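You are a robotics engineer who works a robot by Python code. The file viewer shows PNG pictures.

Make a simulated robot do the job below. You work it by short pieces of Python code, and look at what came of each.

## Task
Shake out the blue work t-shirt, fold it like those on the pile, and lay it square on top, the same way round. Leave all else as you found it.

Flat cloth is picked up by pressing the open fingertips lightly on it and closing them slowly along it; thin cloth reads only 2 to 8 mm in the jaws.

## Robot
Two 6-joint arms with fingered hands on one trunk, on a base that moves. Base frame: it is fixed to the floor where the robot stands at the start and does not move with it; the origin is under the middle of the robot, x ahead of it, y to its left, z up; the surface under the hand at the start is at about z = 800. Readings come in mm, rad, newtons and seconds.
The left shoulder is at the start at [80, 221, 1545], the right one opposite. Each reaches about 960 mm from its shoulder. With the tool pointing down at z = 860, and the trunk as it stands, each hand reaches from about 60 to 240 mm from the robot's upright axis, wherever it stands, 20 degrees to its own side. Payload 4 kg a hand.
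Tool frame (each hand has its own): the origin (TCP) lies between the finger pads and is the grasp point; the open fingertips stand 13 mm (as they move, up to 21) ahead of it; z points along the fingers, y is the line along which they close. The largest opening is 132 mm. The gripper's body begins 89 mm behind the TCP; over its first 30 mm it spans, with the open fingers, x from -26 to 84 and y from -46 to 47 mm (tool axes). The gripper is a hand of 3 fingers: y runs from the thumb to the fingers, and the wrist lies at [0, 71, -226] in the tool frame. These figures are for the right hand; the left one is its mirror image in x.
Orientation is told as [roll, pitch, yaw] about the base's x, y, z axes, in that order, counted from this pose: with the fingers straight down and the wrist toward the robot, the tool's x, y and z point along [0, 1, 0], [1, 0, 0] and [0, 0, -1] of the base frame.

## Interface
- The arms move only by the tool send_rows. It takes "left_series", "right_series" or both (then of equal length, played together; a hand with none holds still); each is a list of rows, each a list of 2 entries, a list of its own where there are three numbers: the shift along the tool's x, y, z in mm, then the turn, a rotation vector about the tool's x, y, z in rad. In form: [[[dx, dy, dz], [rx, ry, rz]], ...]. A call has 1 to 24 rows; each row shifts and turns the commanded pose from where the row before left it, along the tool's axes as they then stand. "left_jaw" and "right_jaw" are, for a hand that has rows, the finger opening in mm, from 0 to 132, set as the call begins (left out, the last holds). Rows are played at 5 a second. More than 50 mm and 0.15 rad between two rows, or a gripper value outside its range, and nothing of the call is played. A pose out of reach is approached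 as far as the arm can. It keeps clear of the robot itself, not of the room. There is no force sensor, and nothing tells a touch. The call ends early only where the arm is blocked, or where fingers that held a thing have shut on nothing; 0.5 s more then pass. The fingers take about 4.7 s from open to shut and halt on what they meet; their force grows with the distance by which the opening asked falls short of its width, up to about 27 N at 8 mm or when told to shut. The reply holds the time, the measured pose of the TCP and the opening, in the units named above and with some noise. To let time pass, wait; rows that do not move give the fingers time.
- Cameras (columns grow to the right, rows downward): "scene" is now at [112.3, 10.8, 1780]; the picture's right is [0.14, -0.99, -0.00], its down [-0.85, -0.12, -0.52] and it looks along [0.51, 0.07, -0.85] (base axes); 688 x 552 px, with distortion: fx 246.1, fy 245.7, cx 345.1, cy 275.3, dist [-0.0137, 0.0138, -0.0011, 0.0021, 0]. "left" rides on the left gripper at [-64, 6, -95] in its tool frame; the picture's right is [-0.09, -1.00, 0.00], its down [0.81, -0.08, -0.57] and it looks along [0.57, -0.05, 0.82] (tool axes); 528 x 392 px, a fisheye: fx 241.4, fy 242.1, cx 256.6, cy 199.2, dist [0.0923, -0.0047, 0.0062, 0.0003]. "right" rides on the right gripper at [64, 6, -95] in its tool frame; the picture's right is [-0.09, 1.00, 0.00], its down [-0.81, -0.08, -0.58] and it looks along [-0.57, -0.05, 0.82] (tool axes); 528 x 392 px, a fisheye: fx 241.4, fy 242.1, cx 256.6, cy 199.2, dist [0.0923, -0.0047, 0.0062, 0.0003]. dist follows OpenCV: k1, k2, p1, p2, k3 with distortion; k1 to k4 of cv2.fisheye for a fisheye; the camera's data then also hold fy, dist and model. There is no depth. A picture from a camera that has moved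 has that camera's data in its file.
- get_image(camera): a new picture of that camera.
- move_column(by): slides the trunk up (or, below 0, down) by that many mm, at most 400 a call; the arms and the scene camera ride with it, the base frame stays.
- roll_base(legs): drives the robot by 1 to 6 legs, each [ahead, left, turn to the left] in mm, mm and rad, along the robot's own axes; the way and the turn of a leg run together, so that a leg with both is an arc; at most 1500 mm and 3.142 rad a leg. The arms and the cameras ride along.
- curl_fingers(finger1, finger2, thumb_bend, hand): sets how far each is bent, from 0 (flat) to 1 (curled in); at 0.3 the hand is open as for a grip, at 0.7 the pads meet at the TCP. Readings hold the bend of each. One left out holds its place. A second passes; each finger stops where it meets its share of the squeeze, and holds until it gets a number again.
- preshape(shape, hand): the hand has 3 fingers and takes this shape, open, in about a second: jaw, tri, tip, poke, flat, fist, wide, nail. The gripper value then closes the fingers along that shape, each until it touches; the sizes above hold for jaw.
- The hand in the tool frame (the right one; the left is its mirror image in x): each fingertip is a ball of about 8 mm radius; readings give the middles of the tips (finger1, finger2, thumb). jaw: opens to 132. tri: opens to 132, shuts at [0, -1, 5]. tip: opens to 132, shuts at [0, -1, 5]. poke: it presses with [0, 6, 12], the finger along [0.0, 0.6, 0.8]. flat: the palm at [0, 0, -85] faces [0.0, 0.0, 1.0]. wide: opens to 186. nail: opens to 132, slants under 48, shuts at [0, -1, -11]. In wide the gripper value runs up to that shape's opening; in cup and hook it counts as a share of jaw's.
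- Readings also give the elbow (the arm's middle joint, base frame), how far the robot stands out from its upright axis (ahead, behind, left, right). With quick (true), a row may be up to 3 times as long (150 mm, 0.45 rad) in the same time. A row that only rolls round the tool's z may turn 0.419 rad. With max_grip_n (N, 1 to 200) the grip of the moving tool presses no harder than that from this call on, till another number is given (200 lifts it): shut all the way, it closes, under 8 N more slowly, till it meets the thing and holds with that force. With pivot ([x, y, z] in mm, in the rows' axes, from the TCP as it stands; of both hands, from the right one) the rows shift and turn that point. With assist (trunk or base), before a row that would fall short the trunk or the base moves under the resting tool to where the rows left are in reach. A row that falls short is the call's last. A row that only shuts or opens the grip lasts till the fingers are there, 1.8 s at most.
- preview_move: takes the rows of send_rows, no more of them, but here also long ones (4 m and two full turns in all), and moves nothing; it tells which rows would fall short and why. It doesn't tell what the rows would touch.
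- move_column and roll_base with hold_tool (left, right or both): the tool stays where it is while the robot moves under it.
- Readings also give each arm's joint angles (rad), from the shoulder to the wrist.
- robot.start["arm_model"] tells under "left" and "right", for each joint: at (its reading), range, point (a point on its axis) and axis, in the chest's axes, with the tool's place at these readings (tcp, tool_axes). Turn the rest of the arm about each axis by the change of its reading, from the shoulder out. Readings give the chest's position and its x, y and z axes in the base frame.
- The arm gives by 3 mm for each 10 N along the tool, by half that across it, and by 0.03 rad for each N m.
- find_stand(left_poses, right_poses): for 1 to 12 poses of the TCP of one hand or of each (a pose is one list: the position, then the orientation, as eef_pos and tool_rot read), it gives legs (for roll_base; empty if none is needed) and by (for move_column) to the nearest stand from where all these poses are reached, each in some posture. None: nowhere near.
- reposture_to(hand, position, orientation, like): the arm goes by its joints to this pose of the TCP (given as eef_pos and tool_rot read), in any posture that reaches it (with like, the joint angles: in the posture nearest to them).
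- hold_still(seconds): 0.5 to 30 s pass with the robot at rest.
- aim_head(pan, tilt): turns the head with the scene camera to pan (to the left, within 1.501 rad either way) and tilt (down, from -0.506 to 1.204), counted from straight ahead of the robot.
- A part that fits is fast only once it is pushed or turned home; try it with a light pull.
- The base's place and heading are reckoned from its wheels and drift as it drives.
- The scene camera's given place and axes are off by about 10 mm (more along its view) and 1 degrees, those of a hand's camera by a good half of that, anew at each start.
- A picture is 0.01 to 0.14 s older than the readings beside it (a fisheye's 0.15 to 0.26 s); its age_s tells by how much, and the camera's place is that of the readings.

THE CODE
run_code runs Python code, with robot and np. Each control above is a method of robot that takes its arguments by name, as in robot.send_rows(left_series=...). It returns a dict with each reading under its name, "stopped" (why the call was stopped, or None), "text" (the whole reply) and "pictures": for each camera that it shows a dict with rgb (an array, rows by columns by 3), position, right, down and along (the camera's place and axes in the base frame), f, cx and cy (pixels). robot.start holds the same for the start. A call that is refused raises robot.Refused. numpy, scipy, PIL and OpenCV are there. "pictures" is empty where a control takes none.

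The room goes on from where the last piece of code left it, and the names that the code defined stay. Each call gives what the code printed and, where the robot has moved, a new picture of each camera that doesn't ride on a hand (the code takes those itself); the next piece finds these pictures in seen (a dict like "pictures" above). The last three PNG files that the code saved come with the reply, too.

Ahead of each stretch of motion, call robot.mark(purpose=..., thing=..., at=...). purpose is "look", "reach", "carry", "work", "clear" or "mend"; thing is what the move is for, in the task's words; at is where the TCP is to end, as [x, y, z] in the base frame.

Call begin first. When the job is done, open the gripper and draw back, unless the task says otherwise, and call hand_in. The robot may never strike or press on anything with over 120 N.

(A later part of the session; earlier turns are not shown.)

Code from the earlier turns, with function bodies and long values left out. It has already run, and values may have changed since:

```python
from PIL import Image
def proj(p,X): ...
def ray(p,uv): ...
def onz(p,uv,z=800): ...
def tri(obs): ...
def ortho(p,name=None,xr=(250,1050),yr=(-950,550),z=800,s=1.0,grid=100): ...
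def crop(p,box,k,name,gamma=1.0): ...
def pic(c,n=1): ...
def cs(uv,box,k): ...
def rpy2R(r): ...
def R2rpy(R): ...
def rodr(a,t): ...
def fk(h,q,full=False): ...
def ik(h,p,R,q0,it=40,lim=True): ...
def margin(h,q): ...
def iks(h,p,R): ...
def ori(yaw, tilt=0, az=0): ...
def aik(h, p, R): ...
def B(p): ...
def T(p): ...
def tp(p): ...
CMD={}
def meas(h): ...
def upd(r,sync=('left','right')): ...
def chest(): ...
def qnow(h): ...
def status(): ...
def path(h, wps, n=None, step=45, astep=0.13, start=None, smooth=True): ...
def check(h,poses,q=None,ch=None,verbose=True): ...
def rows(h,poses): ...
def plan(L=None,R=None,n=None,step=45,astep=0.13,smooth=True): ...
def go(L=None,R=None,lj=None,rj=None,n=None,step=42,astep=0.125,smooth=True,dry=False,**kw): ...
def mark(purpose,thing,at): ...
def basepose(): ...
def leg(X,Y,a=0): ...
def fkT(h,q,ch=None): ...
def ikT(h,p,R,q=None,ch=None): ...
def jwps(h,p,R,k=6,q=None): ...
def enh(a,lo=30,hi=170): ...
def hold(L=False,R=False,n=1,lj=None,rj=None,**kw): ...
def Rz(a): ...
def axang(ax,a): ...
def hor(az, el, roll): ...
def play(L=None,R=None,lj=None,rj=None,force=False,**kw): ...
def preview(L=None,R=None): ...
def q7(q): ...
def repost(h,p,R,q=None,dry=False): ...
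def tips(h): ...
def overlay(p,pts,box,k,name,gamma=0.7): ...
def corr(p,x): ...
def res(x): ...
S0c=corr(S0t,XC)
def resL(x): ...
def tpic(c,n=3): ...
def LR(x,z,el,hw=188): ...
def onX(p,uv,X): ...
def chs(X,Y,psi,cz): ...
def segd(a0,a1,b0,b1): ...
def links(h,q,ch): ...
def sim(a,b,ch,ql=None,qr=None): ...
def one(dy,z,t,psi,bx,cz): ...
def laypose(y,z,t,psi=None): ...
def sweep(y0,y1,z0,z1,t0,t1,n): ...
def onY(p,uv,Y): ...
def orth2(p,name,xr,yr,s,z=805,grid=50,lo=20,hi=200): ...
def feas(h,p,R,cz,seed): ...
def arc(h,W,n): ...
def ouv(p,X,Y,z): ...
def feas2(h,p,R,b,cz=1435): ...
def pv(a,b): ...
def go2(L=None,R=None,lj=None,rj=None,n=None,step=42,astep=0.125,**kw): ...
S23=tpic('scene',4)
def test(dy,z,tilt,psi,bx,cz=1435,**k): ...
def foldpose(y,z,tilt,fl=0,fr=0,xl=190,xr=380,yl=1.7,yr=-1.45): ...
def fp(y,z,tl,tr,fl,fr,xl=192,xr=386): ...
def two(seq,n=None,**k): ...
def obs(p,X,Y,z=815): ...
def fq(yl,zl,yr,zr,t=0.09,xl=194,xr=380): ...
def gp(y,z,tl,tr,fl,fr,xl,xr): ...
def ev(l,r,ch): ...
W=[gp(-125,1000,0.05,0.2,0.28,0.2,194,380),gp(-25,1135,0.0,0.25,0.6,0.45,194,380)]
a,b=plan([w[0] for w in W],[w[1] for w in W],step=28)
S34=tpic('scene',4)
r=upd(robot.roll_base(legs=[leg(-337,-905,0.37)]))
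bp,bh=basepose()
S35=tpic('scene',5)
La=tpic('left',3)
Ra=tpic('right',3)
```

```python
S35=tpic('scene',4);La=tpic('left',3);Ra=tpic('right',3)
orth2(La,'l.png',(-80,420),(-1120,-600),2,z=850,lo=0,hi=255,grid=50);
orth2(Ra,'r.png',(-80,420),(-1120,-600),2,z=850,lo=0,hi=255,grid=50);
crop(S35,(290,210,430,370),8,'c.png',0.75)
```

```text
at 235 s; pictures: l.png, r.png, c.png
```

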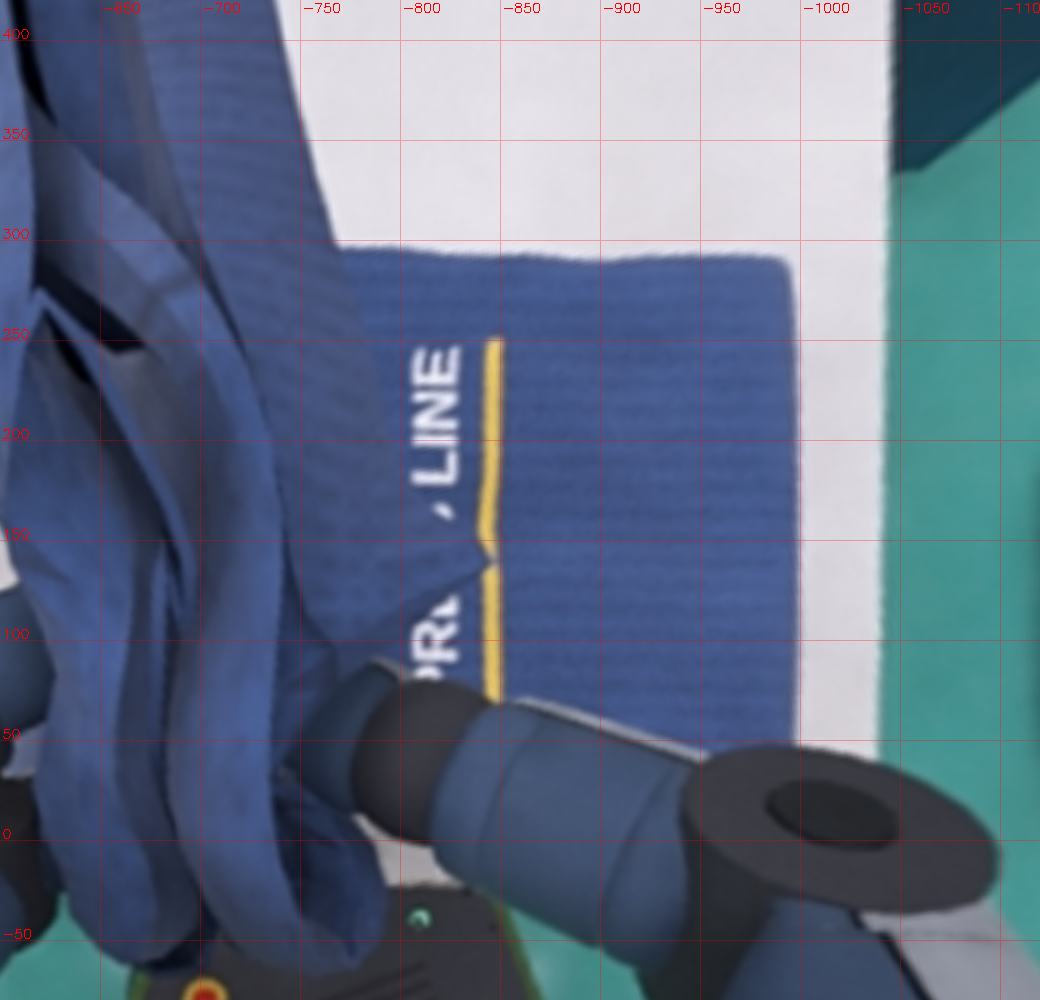

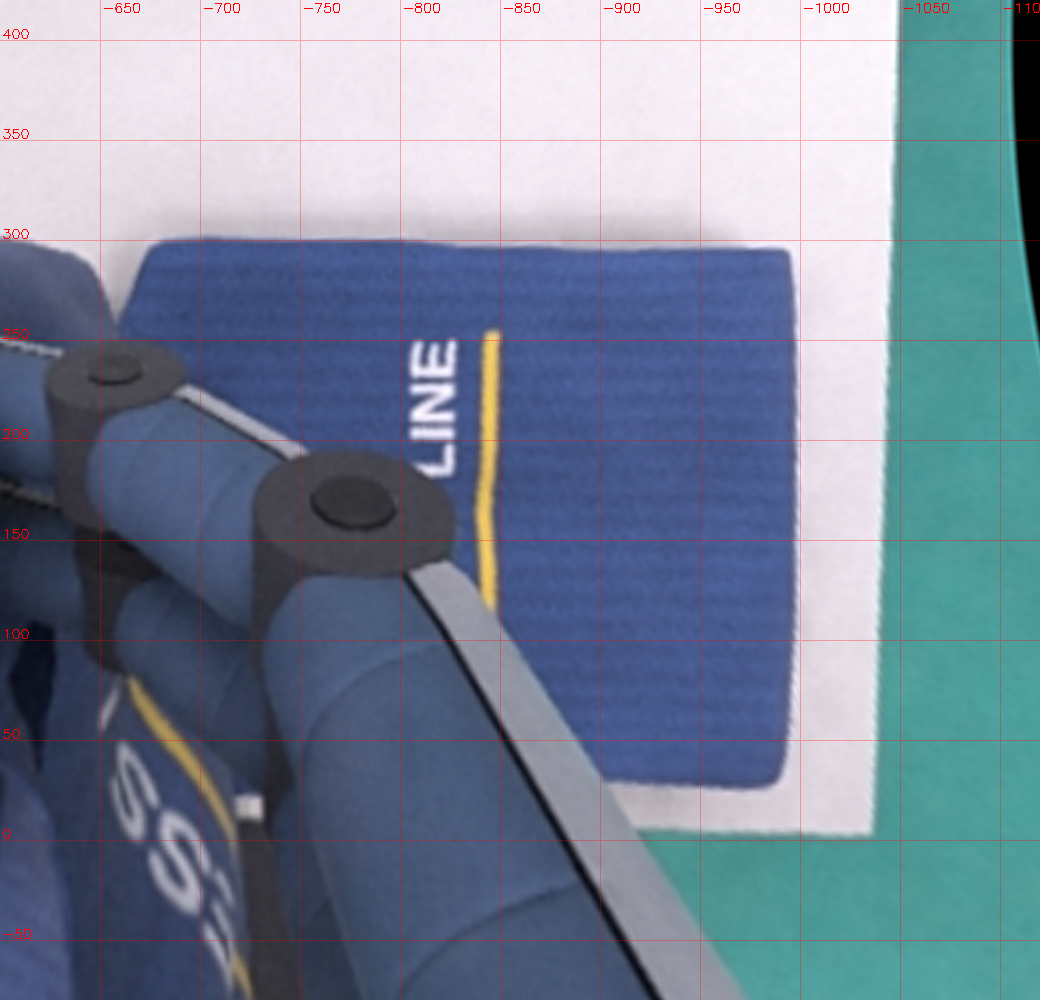

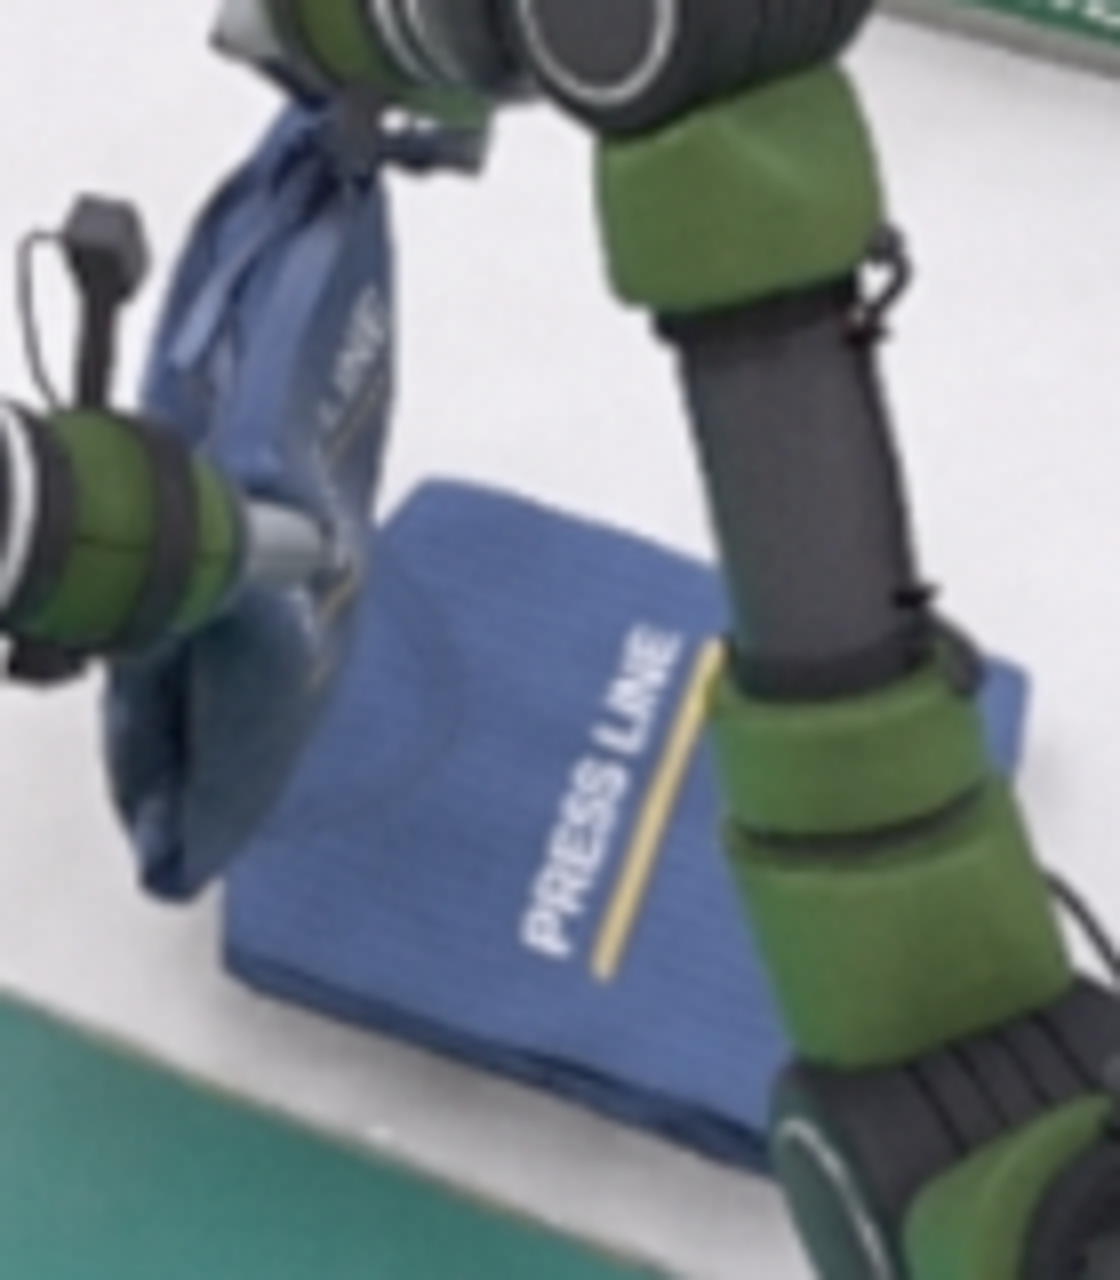

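```python
w=gp(-978,1180,-0.12,0.12,0.5,0.35,72,258)
print(ev(*w,chest()))
a,b=plan([w[0]],[w[1]],step=24);print(sim(a,b,chest())[0]);assert pv(a,b)
play(a,b)
upd(robot.hold_still(seconds=1.0),sync=());status()
S36=tpic('scene',4);La=tpic('left',3);Ra=tpic('right',3)
Image.fromarray(np.hstack([La['rgb'],Ra['rgb']])).resize((1584,588)).save('r.png')
crop(S36,(300,220,480,390),6.5,'c.png',0.75)
orth2(S36,'o.png',(-80,420),(-1120,-600),2,z=890,lo=20,hi=220);
```

```text
(18, np.float64(0.06), np.float64(2.25), [143.0, 122.0])
err 0.000 0.000 marg 0.03 0.06 q5 1.56 1.45 clear 18
 chk left n 15 err 0.000 margin 0.03 jump 0.07 bad [] q [-0.97  0.22  2.24  0.37 -1.56  2.25]
 chk right n 15 err 0.000 margin 0.06 jump 0.05 bad [] q [ 0.32  0.26  2.25  0.88 -1.95  2.04]
left [  71.9 -981.3 1179.2] err [-0.1 -3.3 -0.8] z [ 0.47 -0.1  -0.87] y [-0.04  0.99 -0.14] open 13.9 q [-0.98  0.22  2.25  0.36 -1.57  2.26]
right [ 257.5 -981.2 1180. ] err [-0.5 -3.2  0. ] z [ 0.34  0.12 -0.93] y [ 0.05 -0.99 -0.1 ] open 11.4 q [ 0.32  0.26  2.26  0.89 -1.96  2.04]
chest [-329. -914. 1480.] t 239.6
at 240 s; pictures: scene, r.png, c.png, o.png
```

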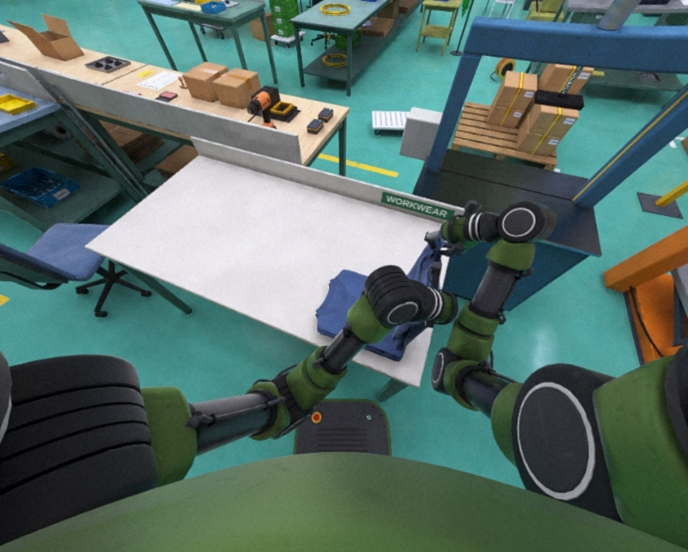

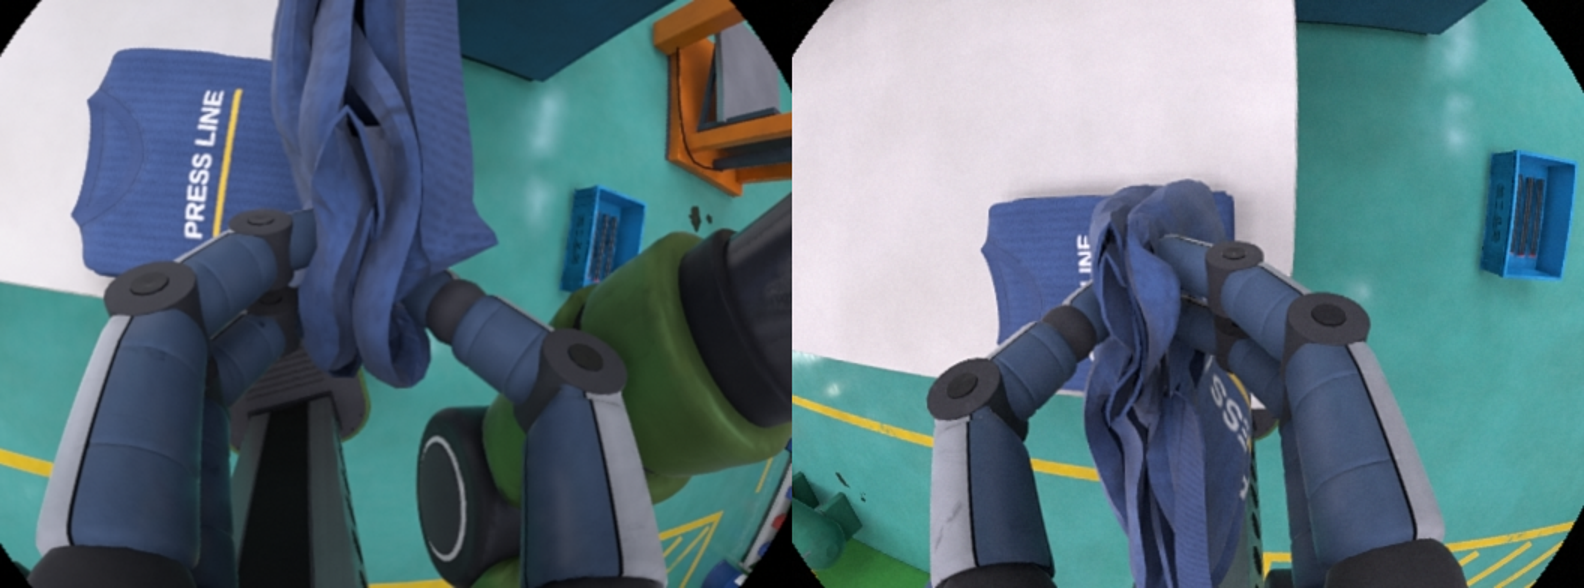

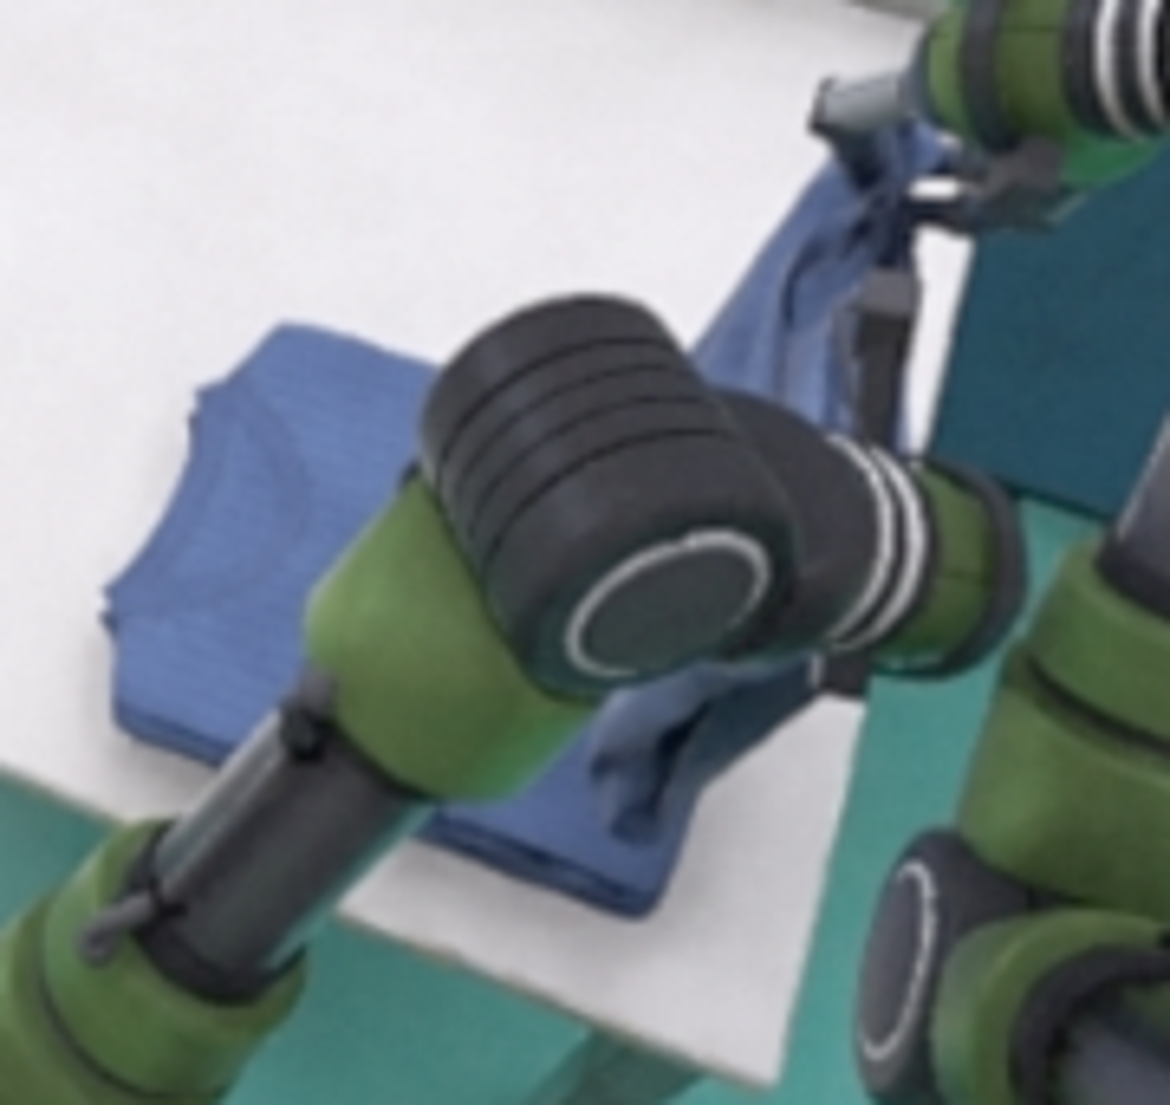

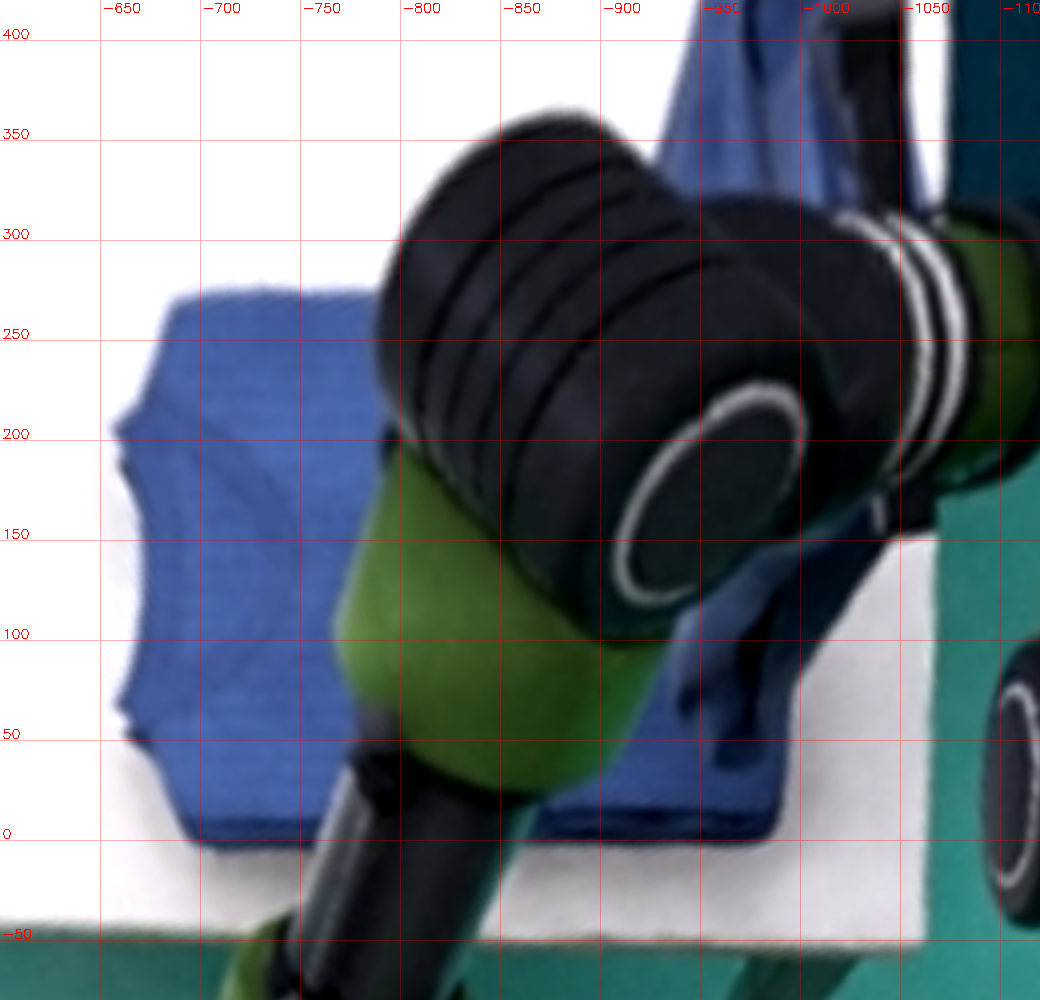

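```python
status()
print(CMD['left'][0],CMD['right'][0], chest(), basepose())
ps=tpic('scene',4); pl=tpic('left',3); pr=tpic('right',3)
from PIL import Image
Image.fromarray(np.clip(ps['rgb'],0,255).astype(np.uint8)).resize((1376,1104),Image.LANCZOS).save('s.png')
Image.fromarray(np.clip(pl['rgb'],0,255).astype(np.uint8)).resize((1056,784),Image.LANCZOS).save('l.png')
Image.fromarray(np.clip(pr['rgb'],0,255).astype(np.uint8)).resize((1056,784),Image.LANCZOS).save('r.png')
```

```text
left [  71.9 -981.3 1179.2] err [-0.1 -3.3 -0.8] z [ 0.47 -0.1  -0.87] y [-0.04  0.99 -0.14] open 13.9 q [-0.98  0.22  2.25  0.36 -1.57  2.26]
right [ 257.5 -981.2 1180. ] err [-0.5 -3.2  0. ] z [ 0.34  0.12 -0.93] y [ 0.05 -0.99 -0.1 ] open 11.4 q [ 0.32  0.26  2.26  0.89 -1.96  2.04]
chest [-329. -914. 1480.] t 239.6
[  72. -978. 1180.] [ 258. -978. 1180.] (array([-329.28832859, -914.20166987, 1480.3       ]), array([[ 9.34745880e-01, -3.55200563e-01,  2.25964574e-03],
       [ 3.55200563e-01,  9.34745880e-01, -4.28953549e-04],
       [-1.90000000e-03,  1.20000000e-03,  1.00000000e+00]])) (array([-330.31440689, -911.56402635]), 0.36440000000000006)
at 240 s; pictures: s.png, l.png, r.png
```

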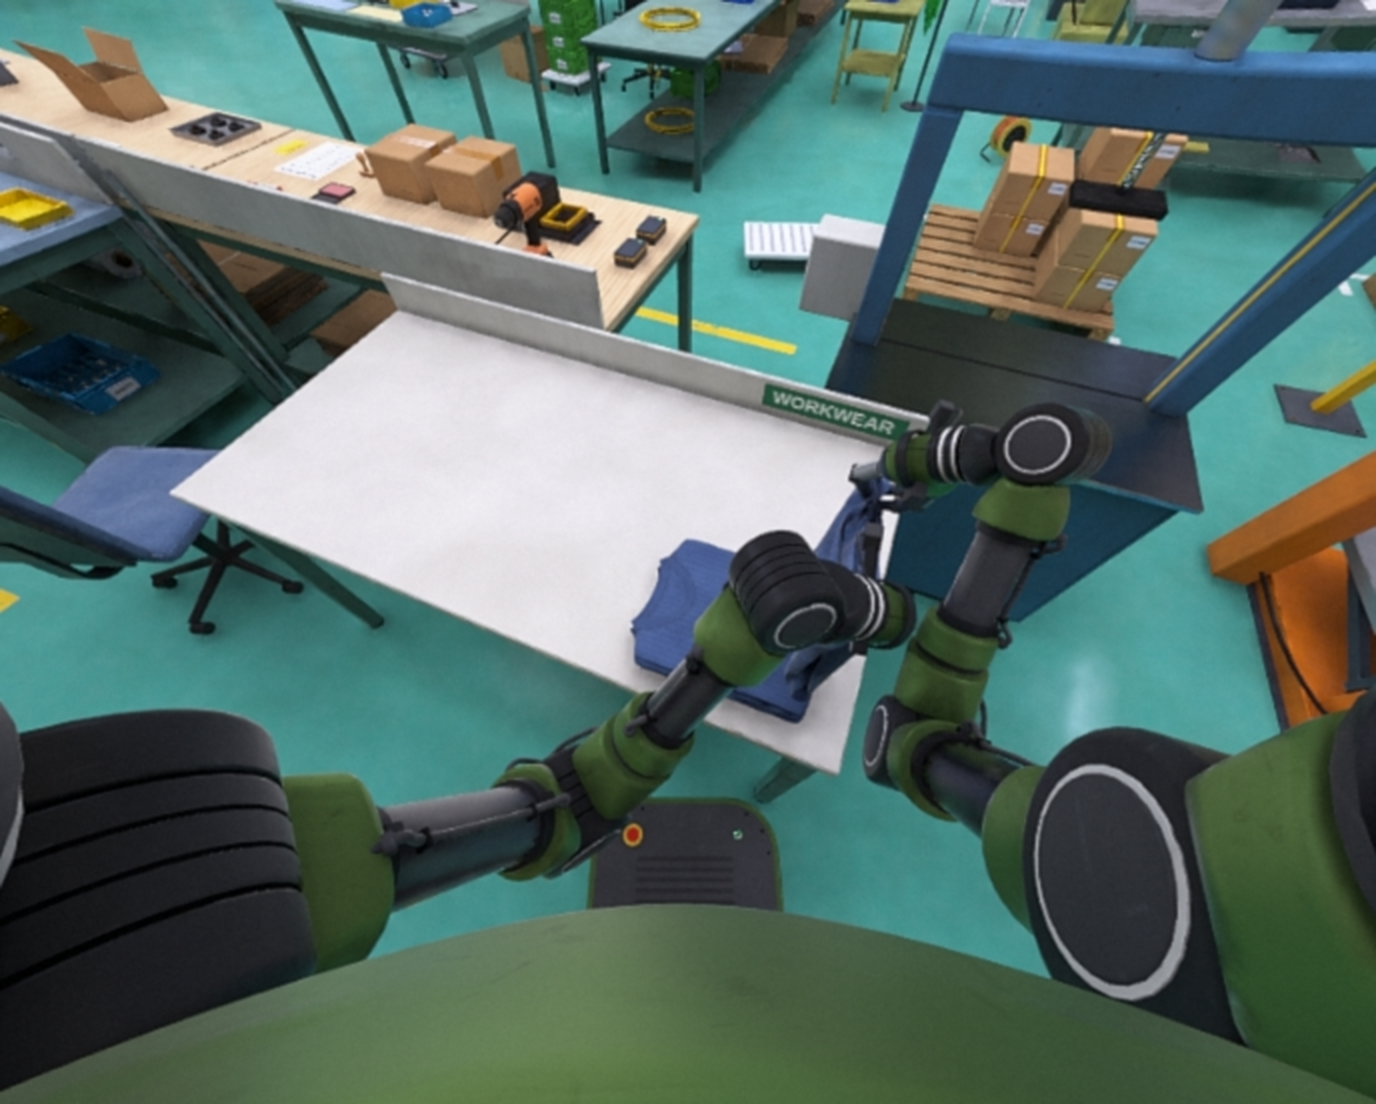

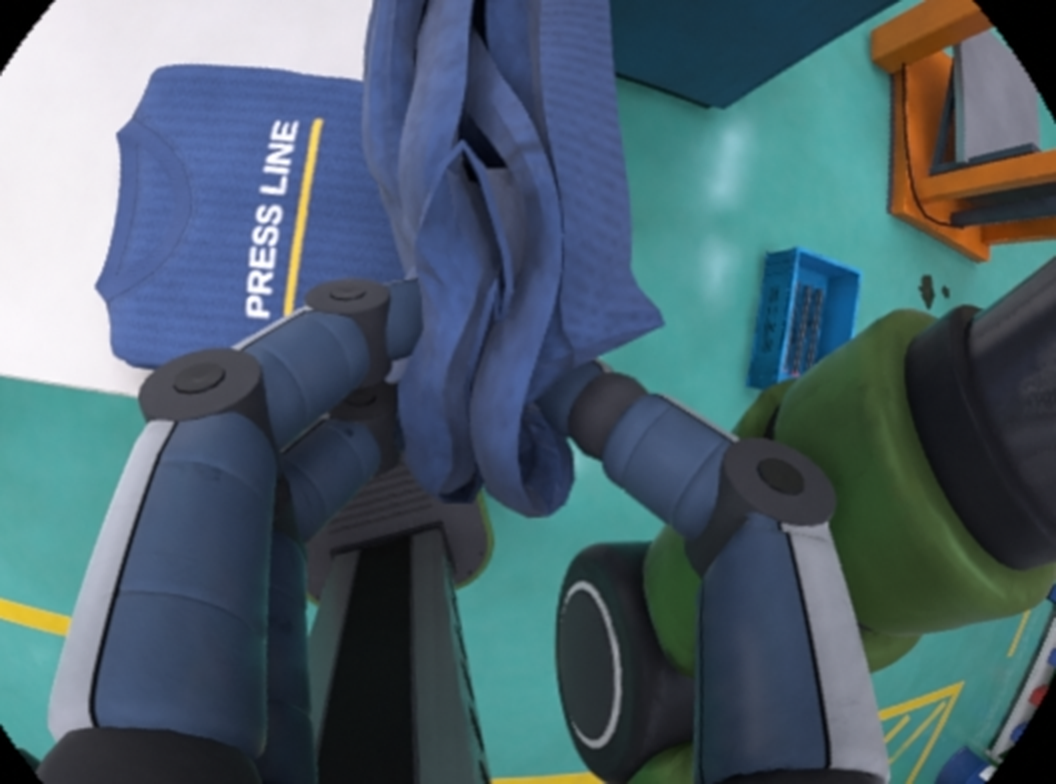

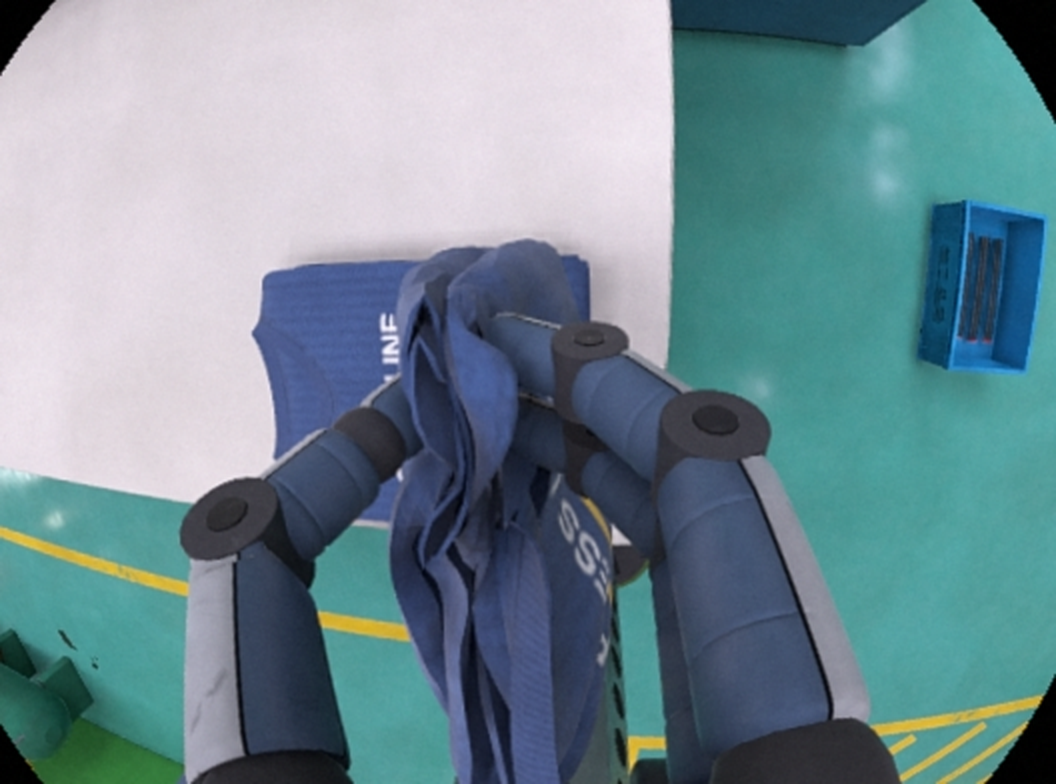

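```python
ps=tpic('scene',8)
box=(300,220,480,380)
q=dict(ps);q['rgb']=enh(ps['rgb'],10,180)
im=crop(q,box,7,'s.png')
from PIL import ImageDraw
im2=im.copy();d=ImageDraw.Draw(im2)
def dot(P,c,r=3):
    u=proj(ps,P)[0];x=(u[0]-box[0]+0.5)*7;y=(u[1]-box[1]+0.5)*7;d.ellipse([x-r,y-r,x+r,y+r],outline=c)
for P in [(26,-998,850),(297,-998,850),(26,-675,850),(297,-675,850)]: dot(P,'red',5)
for z in range(860,1181,20):
    dot((26,-981,z),'yellow');dot((297,-981,z),'cyan')
im2.save('s2.png')
print(ps['position'])
```

```text
[-233.76192836 -878.98028587 1716.13999765]
at 240 s; pictures: s.png, s2.png
```

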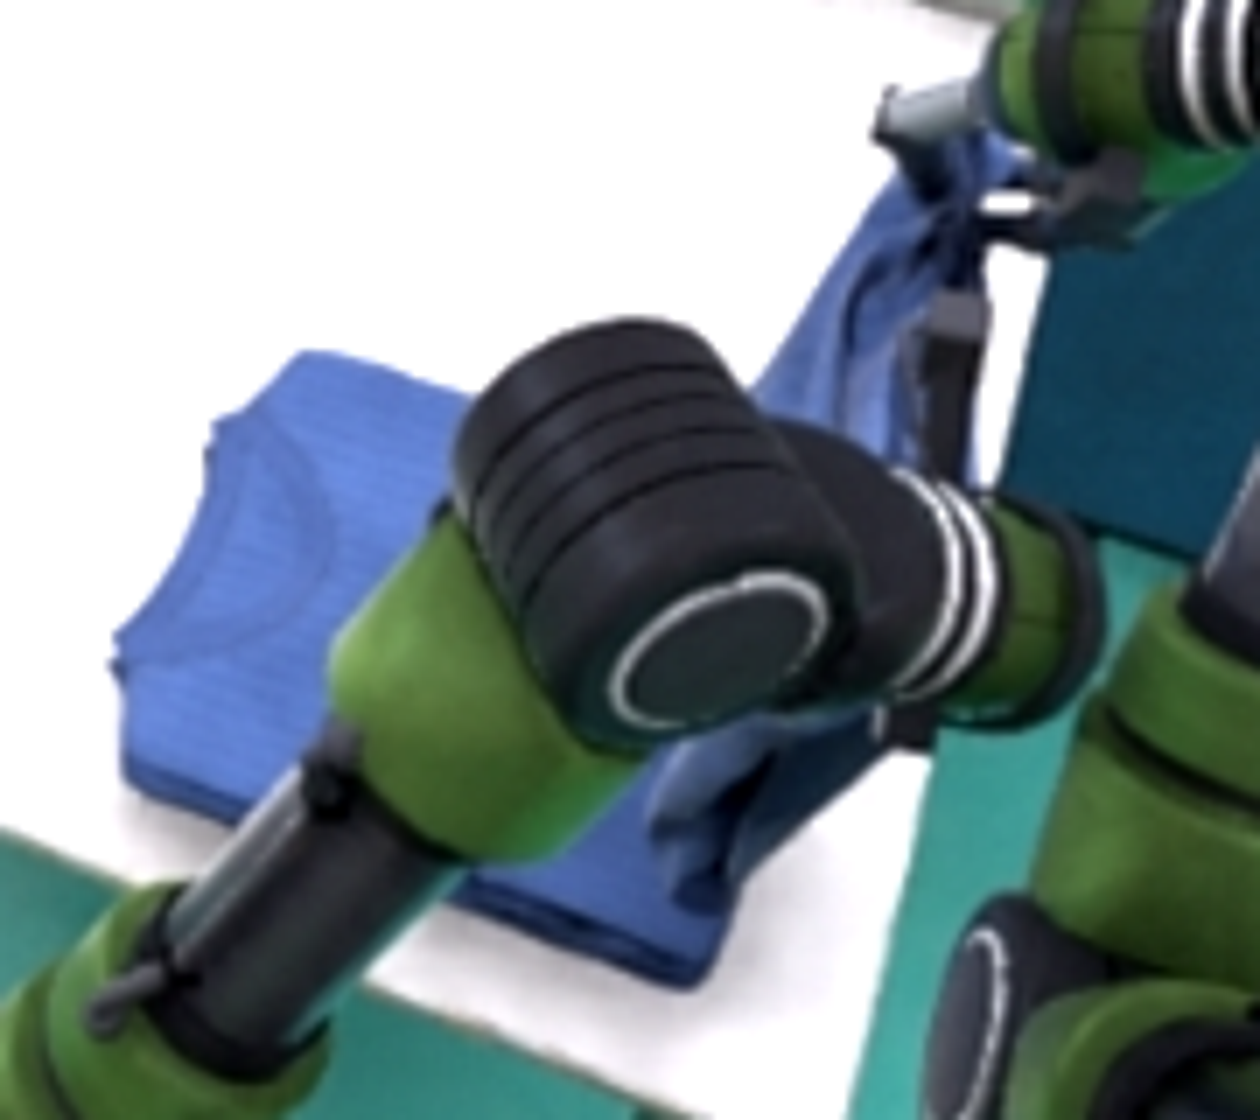

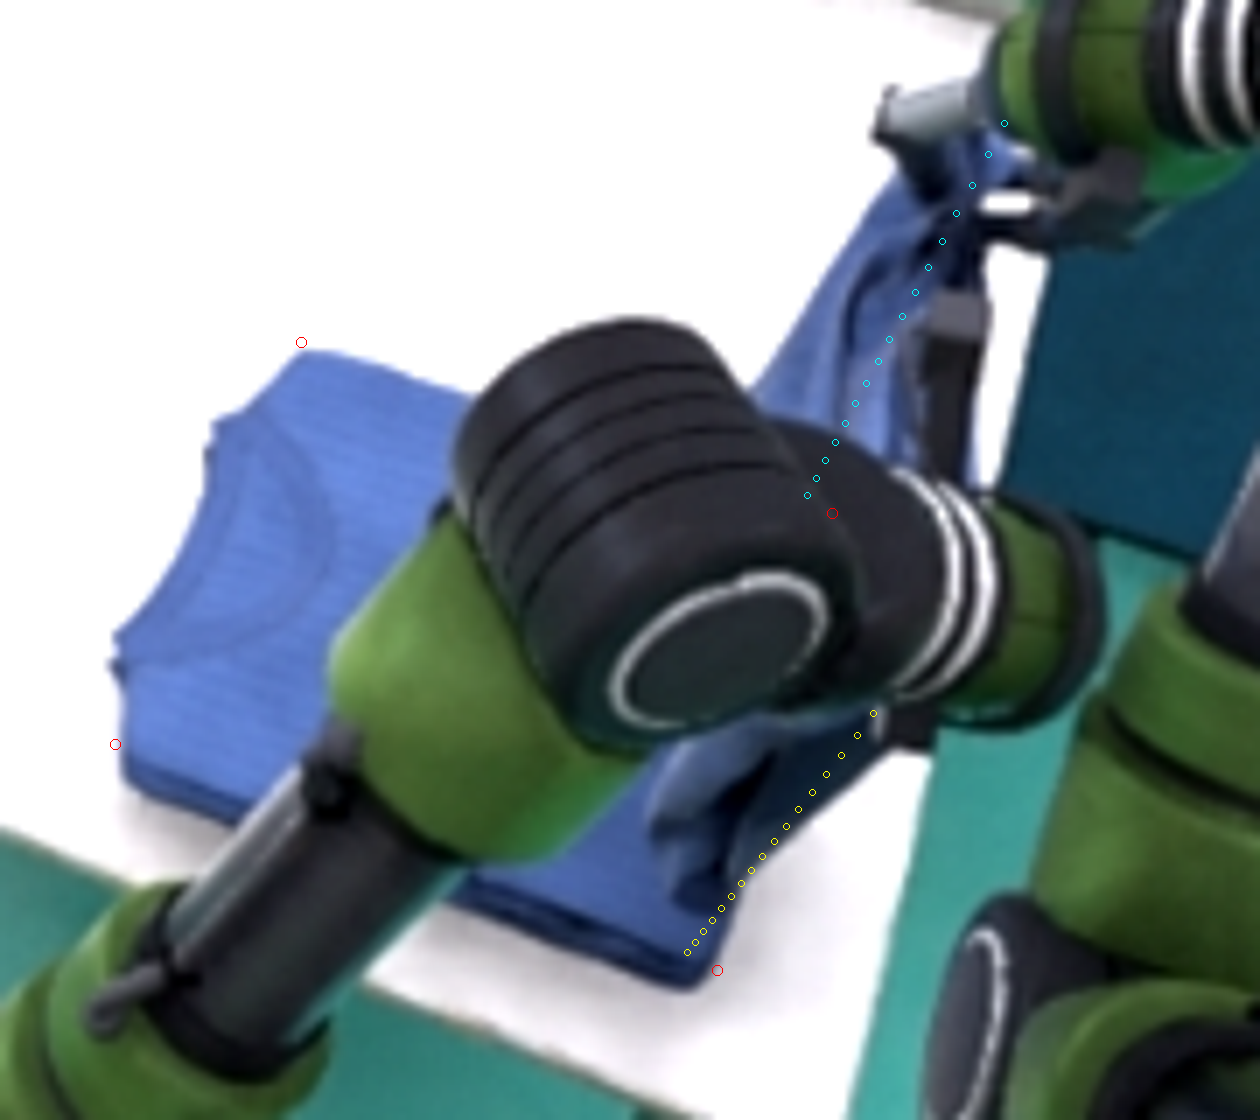

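```python
ch=chest()
for y in (-978,-990,-1000,-1008):
    for tl,tr in ((-0.12,0.12),(-0.2,0.12),(-0.25,0.15)):
        print(y,tl,tr,ev(*gp(y,1180,tl,tr,0.5,0.35,70,256),ch))
l,r=gp(-1000,1180,-0.2,0.12,0.5,0.35,70,256)
a,b=plan([l],[r],n=3);print(sim(a,b,ch)[0],pv(a,b))
ch2=(ch[0]-[0,0,45],ch[1])
for args in [(-1000,1135,-0.2,0.12,0.5,0.35),(-930,1085,-0.25,0.0,0.4,0.3),(-860,1020,-0.3,-0.1,0.3,0.25),(-790,955,-0.4,-0.3,0.2,0.2),(-720,892,-0.45,-0.45,0.1,0.15),(-720,892,-0.7,-0.7,0.1,0.15),(-720,892,-0.9,-0.9,0.1,0.15),(-650,930,-0.45,-0.45,0.1,0.15)]:
    print(args,ev(*gp(*args,70,256),ch2))
```

```text
-978 -0.12 0.12 (19, np.float64(0.06), np.float64(2.26), [142.0, 125.0])
-978 -0.2 0.12 (22, np.float64(0.06), np.float64(2.26), [138.0, 137.0])
-978 -0.25 0.15 (27, np.float64(0.08), np.float64(2.25), [135.0, 144.0])
-990 -0.12 0.12 (14, np.float64(0.04), np.float64(2.26), [143.0, 118.0])
-990 -0.2 0.12 (17, np.float64(0.04), np.float64(2.26), [139.0, 131.0])
-990 -0.25 0.15 (22, np.float64(0.06), np.float64(2.26), [136.0, 139.0])
-1000 -0.12 0.12 (10, np.float64(0.03), np.float64(2.26), [143.0, 113.0])
-1000 -0.2 0.12 (13, np.float64(0.03), np.float64(2.26), [139.0, 126.0])
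-1000 -0.25 0.15 (18, np.float64(0.05), np.float64(2.26), [136.0, 134.0])
-1008 -0.12 0.12 (7, np.float64(0.02), np.float64(2.26), [143.0, 109.0])
-1008 -0.2 0.12 (10, np.float64(0.02), np.float64(2.26), [139.0, 122.0])
-1008 -0.25 0.15 (15, np.float64(0.04), np.float64(2.25), [137.0, 130.0])
err 0.000 0.000 marg 0.32 0.03 q5 1.47 1.96 clear 13 True
(-1000, 1135, -0.2, 0.12, 0.5, 0.35) (13, np.float64(0.03), np.float64(2.26), [139.0, 126.0])
(-930, 1085, -0.25, 0.0, 0.4, 0.3) (28, np.float64(0.13), np.float64(2.15), [123.0, 177.0])
(-860, 1020, -0.3, -0.1, 0.3, 0.25) (49, np.float64(0.29), np.float64(1.94), [101.0, 207.0])
(-790, 955, -0.4, -0.3, 0.2, 0.2) (50, np.float64(0.38), np.float64(1.59), [100.0, 214.0])
(-720, 892, -0.45, -0.45, 0.1, 0.15) (44, np.float64(0.22), np.float64(1.07), [132.0, 218.0])
(-720, 892, -0.7, -0.7, 0.1, 0.15) (44, np.float64(0.16), np.float64(0.71), [149.0, 223.0])
(-720, 892, -0.9, -0.9, 0.1, 0.15) None
(-650, 930, -0.45, -0.45, 0.1, 0.15) (44, np.float64(0.04), np.float64(0.85), [160.0, 229.0])
at 240 s; pictures: scene
```

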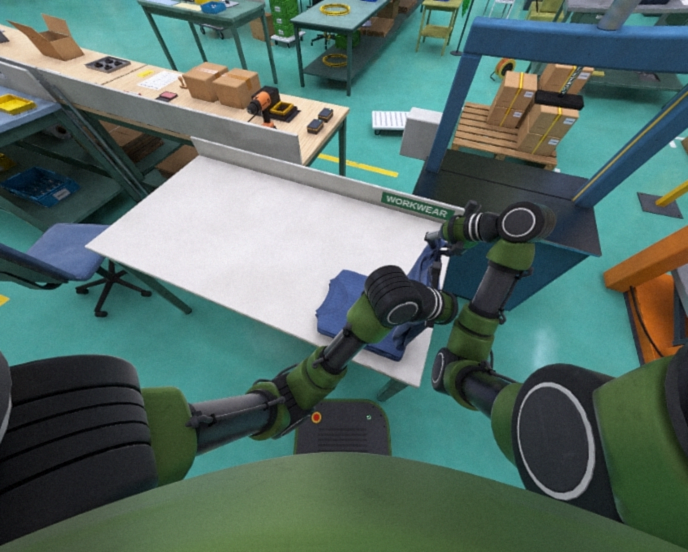

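```python
l,r=gp(-998,1176,-0.22,0.1,0.5,0.35,70,256)
mark('carry','blue work t-shirt',[163,-998,1135])
go2([l],[r],n=3)
upd(robot.move_column(by=-42))
status()
ps=tpic('scene',8)
box=(300,220,480,380)
q=dict(ps);q['rgb']=enh(ps['rgb'],10,180)
im=crop(q,box,7,'s.png')
def marks(ps,im,box,k,pts):
    d=ImageDraw.Draw(im)
    for P,c in pts:
        u=proj(ps,P)[0];x=(u[0]-box[0]+0.5)*k;y=(u[1]-box[1]+0.5)*k;r=4;d.ellipse([x-r,y-r,x+r,y+r],outline=c)
    return im
PC=[((23,-998,850),'red'),((294,-998,850),'red'),((29,-675,850),'red'),((300,-675,850),'red')]
marks(ps,im,box,7,PC).save('s.png')
pl=tpic('left',3); pr=tpic('right',3)
Image.fromarray(np.clip(pl['rgb'],0,255).astype(np.uint8)).resize((1056,784),Image.LANCZOS).save('l.png')
Image.fromarray(np.clip(pr['rgb'],0,255).astype(np.uint8)).resize((1056,784),Image.LANCZOS).save('r.png')
```

```text
err 0.000 0.000 marg 0.32 0.03 q5 1.45 1.96 clear 13
 chk left n 3 err 0.000 margin 0.32 jump 0.04 bad [] q [-0.97  0.19  2.24  0.43 -1.45  2.27]
 chk right n 3 err 0.000 margin 0.03 jump 0.02 bad [] q [ 0.35  0.25  2.26  0.88 -1.98  2.01]
left [   70.1 -1001.5  1133.5] err [0. 0. 0.] z [ 0.48 -0.19 -0.86] y [-0.05  0.97 -0.24] open 13.5 q [-0.99  0.19  2.24  0.4  -1.45  2.28]
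right [  256.1 -1001.4  1135. ] err [0. 0. 0.] z [ 0.34  0.1  -0.93] y [ 0.05 -1.   -0.09] open 11.4 q [ 0.37  0.25  2.28  0.9  -1.99  2.01]
chest [-329. -914. 1438.] t 242.8
at 243 s; pictures: scene, s.png, l.png, r.png
```

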